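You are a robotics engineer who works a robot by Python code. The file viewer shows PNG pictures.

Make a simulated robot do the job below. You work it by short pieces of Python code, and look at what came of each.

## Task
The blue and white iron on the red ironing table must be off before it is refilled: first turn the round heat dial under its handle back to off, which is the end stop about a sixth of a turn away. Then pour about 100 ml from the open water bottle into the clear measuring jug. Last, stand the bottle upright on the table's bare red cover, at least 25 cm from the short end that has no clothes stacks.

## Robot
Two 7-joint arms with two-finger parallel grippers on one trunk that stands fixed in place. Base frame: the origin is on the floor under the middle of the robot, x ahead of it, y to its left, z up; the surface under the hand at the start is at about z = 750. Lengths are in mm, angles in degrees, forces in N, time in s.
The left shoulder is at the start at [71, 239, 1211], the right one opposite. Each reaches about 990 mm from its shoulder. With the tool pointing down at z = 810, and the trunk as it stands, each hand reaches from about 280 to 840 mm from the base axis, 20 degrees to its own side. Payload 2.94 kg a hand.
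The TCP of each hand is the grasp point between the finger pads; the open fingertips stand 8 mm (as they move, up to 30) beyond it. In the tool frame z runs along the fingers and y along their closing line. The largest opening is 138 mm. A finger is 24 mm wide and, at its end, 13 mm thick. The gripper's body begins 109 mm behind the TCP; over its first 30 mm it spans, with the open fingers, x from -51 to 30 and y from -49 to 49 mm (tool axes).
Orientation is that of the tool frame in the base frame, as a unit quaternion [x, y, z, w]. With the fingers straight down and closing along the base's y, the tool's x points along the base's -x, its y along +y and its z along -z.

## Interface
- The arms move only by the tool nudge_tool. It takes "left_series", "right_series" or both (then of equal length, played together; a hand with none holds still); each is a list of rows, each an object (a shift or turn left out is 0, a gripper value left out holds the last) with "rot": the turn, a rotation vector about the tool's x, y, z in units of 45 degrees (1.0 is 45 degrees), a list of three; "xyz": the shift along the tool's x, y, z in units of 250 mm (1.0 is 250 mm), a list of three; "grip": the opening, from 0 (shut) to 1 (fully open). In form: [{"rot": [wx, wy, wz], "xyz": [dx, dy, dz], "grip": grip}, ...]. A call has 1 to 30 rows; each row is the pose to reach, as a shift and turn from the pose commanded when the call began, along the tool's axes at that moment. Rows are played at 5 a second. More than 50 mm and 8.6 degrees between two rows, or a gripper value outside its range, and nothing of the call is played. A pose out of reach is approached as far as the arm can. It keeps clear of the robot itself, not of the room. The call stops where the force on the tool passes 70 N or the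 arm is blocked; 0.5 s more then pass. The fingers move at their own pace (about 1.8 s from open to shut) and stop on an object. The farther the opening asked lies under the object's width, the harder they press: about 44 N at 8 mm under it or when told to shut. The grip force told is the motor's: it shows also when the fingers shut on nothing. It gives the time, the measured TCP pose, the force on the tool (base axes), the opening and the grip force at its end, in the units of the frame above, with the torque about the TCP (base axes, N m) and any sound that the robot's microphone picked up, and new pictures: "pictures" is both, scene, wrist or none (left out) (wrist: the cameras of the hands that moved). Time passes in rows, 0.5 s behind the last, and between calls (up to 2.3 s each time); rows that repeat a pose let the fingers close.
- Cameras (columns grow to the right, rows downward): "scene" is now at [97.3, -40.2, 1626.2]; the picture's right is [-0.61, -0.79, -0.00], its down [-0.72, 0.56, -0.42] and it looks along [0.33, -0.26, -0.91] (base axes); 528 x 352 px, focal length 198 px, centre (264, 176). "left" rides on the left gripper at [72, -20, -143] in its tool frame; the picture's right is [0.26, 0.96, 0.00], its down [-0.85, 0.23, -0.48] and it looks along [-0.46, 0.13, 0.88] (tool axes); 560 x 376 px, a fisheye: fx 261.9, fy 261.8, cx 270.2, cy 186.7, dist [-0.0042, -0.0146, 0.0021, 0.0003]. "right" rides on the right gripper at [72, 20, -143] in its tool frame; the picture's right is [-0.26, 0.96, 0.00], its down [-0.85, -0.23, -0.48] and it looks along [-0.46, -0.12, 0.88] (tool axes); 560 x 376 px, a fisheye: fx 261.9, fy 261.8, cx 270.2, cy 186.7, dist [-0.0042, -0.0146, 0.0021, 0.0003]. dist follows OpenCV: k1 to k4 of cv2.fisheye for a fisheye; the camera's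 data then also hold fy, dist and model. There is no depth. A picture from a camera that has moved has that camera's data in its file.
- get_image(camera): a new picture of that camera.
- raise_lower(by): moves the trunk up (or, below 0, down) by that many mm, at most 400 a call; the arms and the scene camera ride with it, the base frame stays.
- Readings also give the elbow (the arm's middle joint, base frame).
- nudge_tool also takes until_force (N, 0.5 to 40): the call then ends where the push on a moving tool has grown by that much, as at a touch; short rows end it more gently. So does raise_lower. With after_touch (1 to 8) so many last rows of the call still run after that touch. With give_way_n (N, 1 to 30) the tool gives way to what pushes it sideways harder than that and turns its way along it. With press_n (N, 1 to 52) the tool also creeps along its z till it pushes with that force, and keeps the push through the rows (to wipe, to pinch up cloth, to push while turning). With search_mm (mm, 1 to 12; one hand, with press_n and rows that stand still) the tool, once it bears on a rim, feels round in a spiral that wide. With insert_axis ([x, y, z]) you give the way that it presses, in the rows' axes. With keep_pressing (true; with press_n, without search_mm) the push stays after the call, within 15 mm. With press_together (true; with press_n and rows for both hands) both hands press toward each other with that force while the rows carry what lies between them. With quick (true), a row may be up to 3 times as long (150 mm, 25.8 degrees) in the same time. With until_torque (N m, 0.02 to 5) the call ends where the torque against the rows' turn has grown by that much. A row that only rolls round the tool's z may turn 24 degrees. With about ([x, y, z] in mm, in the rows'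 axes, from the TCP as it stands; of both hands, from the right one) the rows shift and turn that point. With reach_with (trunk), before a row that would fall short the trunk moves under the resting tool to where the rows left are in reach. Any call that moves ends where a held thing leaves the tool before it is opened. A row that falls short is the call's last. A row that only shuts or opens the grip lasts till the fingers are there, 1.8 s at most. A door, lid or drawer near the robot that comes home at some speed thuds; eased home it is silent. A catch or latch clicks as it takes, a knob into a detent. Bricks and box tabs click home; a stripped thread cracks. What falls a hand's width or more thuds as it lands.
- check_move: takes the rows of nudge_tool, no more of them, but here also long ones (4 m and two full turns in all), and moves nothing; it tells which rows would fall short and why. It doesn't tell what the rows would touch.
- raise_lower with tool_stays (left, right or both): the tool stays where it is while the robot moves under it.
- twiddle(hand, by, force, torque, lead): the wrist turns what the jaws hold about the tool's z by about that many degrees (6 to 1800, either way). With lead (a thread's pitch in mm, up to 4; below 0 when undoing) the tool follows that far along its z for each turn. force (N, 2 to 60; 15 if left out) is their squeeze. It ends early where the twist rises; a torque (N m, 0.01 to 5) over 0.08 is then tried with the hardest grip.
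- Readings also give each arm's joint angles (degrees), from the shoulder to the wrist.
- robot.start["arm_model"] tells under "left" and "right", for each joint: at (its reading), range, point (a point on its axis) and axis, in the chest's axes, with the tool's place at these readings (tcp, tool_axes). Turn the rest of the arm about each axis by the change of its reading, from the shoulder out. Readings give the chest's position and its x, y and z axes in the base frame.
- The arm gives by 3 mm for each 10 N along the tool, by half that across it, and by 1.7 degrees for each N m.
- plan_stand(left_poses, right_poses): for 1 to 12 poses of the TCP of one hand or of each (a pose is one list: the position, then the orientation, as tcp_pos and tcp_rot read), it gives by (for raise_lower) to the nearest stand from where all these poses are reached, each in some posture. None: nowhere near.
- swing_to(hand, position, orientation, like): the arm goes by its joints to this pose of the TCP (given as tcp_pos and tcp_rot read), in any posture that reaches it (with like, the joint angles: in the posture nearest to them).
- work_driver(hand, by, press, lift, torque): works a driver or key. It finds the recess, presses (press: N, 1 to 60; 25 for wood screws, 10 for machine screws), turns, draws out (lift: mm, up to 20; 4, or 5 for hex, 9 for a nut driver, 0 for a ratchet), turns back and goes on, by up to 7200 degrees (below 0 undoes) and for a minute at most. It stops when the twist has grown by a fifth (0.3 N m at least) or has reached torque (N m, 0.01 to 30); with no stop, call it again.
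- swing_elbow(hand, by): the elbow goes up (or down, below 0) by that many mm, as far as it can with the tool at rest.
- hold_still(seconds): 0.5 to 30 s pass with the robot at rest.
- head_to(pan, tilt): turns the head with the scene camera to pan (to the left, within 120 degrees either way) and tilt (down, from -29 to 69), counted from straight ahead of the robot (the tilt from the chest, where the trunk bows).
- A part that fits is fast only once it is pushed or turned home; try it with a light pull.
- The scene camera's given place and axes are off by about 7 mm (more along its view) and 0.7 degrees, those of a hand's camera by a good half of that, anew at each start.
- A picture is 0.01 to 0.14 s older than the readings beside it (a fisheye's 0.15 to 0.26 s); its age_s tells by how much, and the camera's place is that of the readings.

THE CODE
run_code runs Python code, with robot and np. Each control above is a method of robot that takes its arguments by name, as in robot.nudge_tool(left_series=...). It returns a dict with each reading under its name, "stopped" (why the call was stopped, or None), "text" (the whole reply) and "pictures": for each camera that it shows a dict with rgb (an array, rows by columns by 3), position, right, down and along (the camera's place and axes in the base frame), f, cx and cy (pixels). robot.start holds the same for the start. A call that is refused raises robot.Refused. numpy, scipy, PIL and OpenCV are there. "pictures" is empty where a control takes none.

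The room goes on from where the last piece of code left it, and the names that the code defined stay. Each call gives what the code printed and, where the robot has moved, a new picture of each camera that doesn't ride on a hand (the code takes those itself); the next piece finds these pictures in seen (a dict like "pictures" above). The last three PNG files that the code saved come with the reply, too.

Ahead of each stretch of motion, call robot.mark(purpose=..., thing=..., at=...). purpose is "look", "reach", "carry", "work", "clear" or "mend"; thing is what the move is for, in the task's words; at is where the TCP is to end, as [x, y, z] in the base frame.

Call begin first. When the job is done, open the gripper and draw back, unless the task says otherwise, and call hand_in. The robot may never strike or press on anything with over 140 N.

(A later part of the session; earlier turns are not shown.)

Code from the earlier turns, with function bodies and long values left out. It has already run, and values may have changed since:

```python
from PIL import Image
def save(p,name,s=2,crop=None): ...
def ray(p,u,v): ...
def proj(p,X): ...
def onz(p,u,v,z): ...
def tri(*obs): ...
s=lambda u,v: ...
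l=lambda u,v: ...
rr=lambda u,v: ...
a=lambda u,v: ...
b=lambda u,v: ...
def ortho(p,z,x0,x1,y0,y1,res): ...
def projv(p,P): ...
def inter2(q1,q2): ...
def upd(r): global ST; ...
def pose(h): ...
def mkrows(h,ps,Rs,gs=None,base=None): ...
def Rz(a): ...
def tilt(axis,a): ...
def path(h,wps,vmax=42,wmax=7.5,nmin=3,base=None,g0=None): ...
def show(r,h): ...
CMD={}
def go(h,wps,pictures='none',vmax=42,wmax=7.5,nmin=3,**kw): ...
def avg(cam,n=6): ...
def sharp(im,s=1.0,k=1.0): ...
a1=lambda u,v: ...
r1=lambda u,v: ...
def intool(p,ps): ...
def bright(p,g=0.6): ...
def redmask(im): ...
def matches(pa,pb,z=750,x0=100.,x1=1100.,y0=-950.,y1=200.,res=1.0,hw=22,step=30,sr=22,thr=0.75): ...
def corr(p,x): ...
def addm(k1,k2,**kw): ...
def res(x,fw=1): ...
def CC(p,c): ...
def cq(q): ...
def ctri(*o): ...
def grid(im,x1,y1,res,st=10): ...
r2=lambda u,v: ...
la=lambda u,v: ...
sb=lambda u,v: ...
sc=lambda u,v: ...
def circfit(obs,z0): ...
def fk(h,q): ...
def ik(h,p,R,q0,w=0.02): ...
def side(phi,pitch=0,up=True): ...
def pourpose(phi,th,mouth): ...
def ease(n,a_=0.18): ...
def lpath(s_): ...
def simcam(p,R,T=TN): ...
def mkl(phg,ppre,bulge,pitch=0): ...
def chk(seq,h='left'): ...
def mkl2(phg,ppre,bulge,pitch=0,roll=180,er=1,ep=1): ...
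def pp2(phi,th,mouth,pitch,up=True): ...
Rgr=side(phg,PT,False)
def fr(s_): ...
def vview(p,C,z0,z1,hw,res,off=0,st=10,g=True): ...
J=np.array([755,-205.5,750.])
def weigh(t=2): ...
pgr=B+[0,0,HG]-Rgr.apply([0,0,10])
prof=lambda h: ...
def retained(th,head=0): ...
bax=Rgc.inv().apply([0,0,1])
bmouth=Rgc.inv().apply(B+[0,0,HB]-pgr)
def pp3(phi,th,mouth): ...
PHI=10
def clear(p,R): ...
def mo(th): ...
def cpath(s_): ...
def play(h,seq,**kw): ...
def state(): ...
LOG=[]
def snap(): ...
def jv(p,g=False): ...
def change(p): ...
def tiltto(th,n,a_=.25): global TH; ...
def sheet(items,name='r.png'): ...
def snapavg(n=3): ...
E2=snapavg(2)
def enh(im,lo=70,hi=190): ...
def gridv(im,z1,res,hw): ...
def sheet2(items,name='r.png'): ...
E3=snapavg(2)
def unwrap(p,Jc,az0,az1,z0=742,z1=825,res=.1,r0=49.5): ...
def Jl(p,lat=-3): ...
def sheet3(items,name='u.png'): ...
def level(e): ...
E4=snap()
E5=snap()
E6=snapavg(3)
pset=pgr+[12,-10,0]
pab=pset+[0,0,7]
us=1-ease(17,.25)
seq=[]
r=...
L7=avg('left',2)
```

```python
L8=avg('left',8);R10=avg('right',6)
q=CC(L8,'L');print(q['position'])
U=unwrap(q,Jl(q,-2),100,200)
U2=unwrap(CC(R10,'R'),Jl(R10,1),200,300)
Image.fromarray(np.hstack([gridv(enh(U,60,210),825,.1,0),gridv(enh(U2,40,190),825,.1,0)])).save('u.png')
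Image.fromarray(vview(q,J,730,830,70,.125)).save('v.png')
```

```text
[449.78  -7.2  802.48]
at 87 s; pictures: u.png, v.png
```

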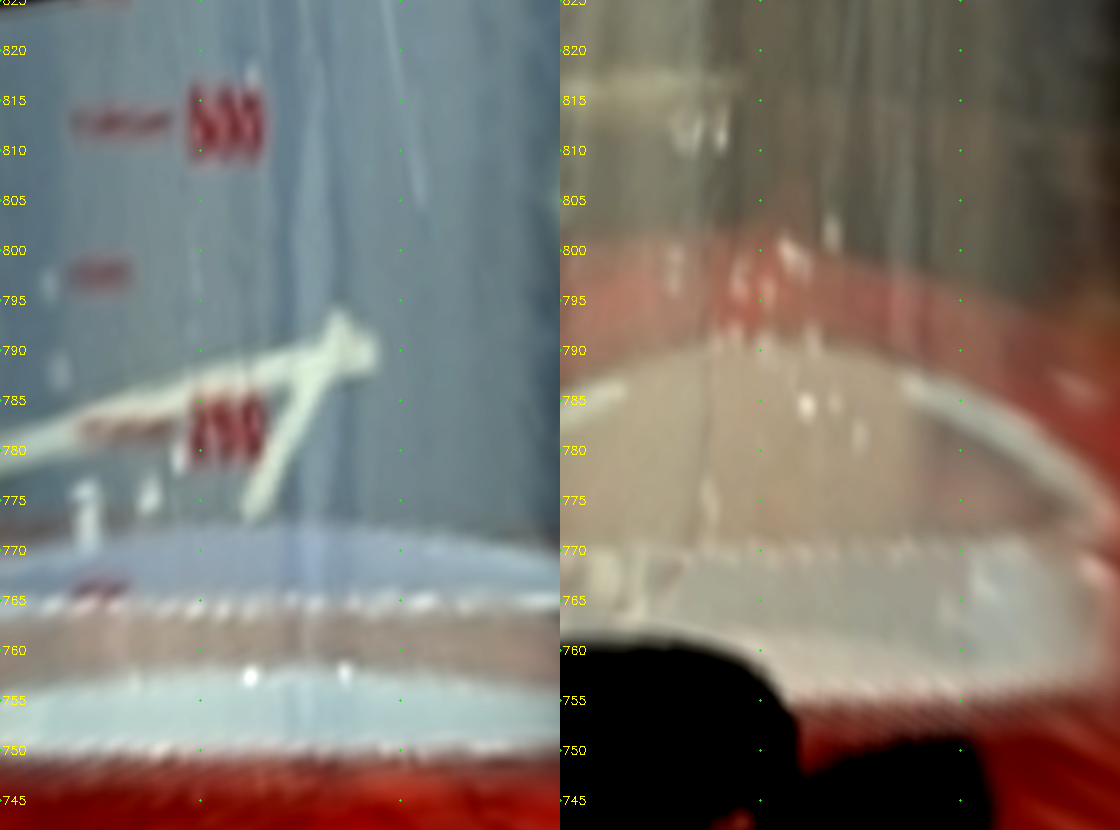

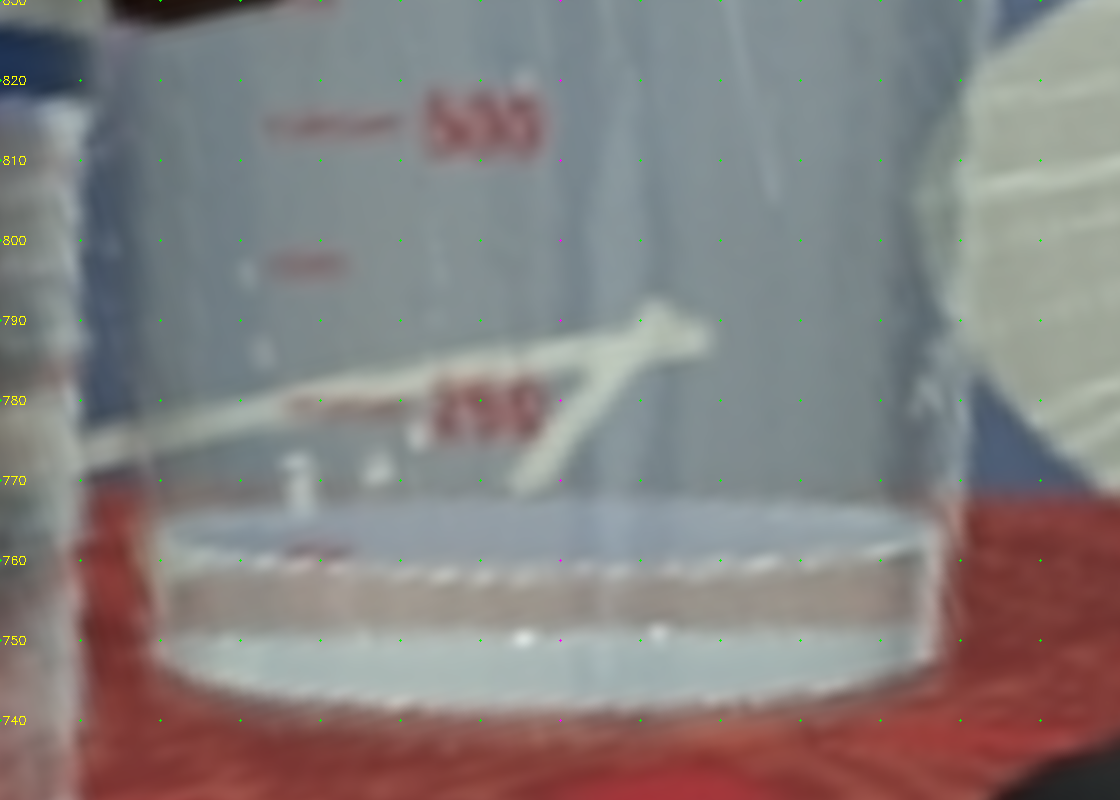

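```python
pl,Rl=pose('left');pr,Rr=pose('right');CMD['left']=CMD['right']=None
pend=pl-Rl.apply([0,0,100])+[0,0,45];us=ease(8,.3)
sL=[(pl-Rl.apply([0,0,100*u])+[0,0,45*u*u],Rl) for u in us];sR=[(pr+np.array([-40,-20,90])*u,Rr) for u in us]
t=robot.check_move(left_series=mkrows('left',*zip(*sL)),right_series=mkrows('right',*zip(*sR)))['text'];print(t)
if t.startswith('every'):
    robot.mark(purpose='clear',thing='water bottle',at=pend.tolist())
    r=upd(robot.nudge_tool(left_series=[{'grip':95/138}],pictures='none'));print(r['left_width'])
    r=upd(robot.nudge_tool(left_series=mkrows('left',*zip(*sL),gs=list(95+35*us)),right_series=mkrows('right',*zip(*sR)),pictures='none'));show(r,'left');print(r['right_tcp_pos'],r['right_elbow'])
L9=avg('left',2);save(L9,'l.png',2);S3=avg('scene',4);save(S3,'s.png',5,(140,80,390,240))
```

```text
every row is in reach
94.3
stopped None | t 90.4
  tcp_pos [512.9, -8.9, 909.3]
  tcp_rot [0.138, 0.781, -0.11, 0.6]
  ft_force [0.8, -0.6, 0.3]
  ft_torque [-0.01, 0.0, 0.01]
  width 128.8
  grip_force 0.0
  joint angles [59.4, 40.7, -100.8, 128.9, -32.0, -85.8, 103.8]
  elbow [359.4, 414.6, 1023.2]
  > left joints allow a turn about the tool's z of: [330.0, -150.0]
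  > right joints allow a turn about the tool's z of: [240.0, -120.0]
  > trunk travel left (down, up): [-352.0, 382.0]
  > chest position: [30.5, -1.2, 1180.9]
[626.6, -370.9, 922.8] [167.2, -576.8, 1034.2]
at 90 s; pictures: scene, l.png, s.png
```

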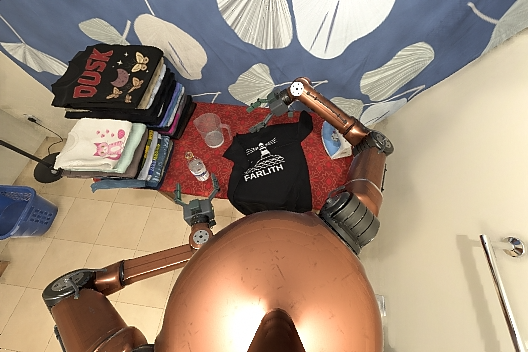

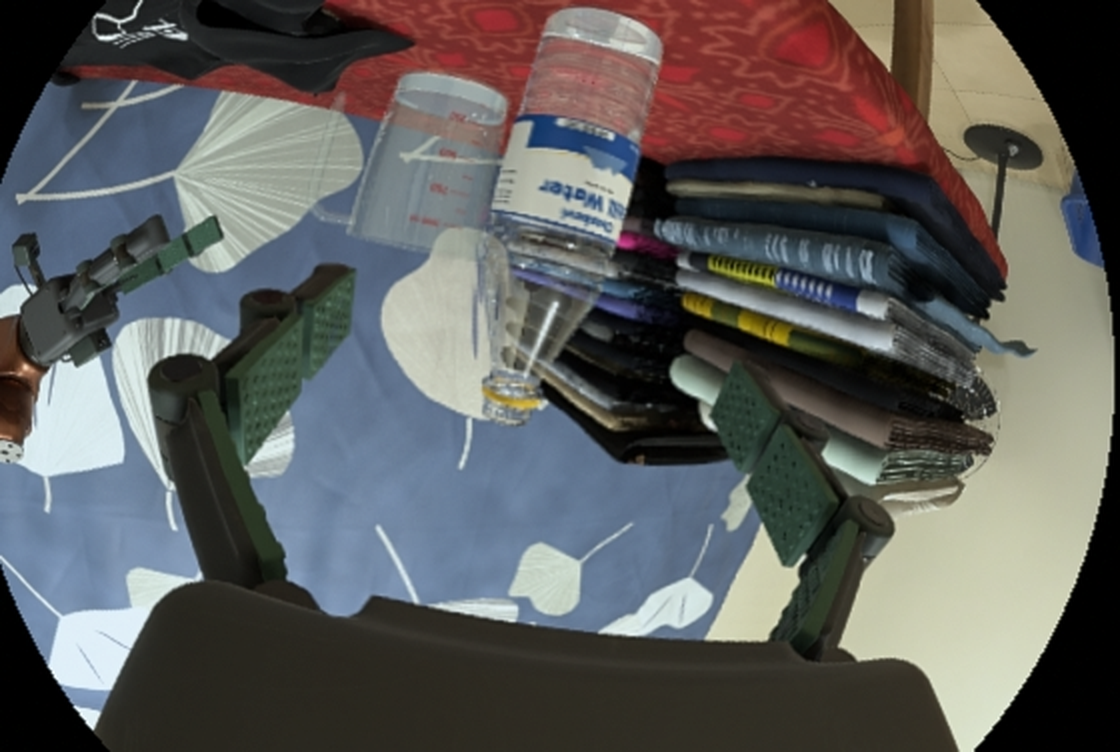

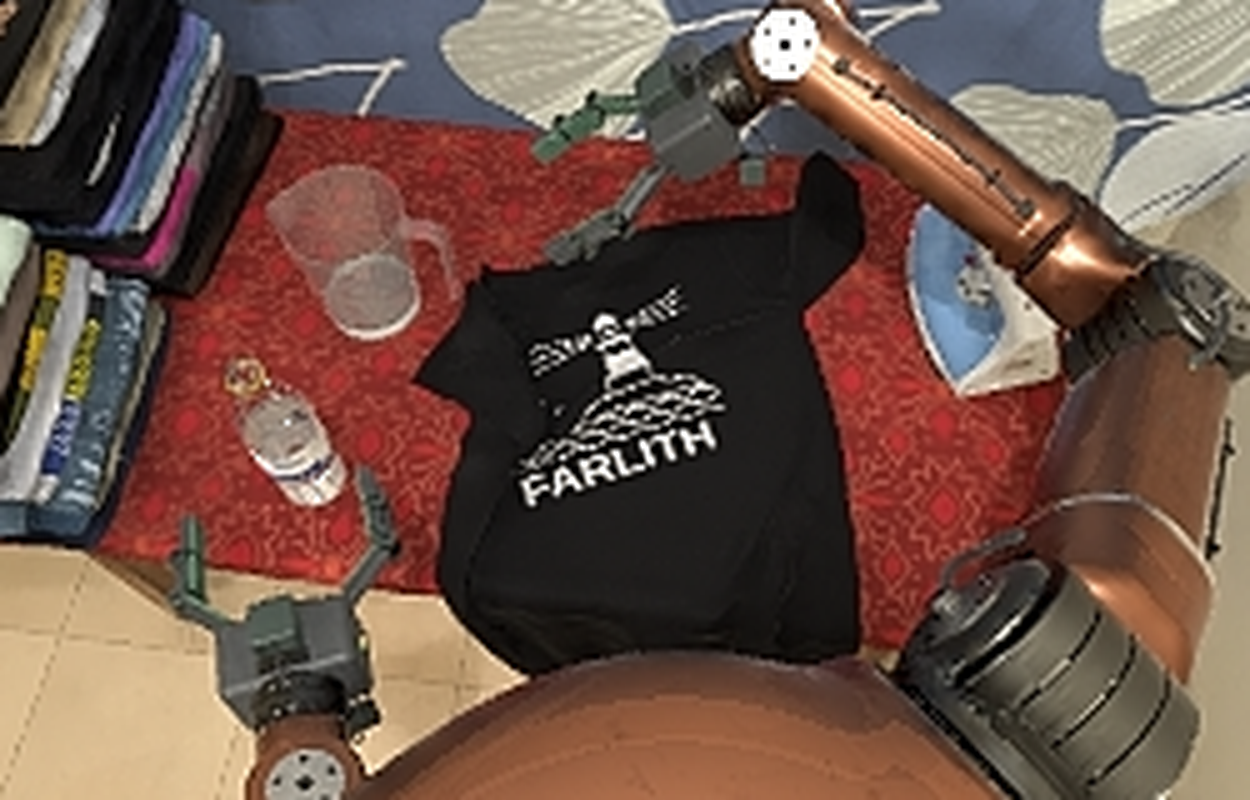

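Request:
hand_in()

```text
Handed in.
```

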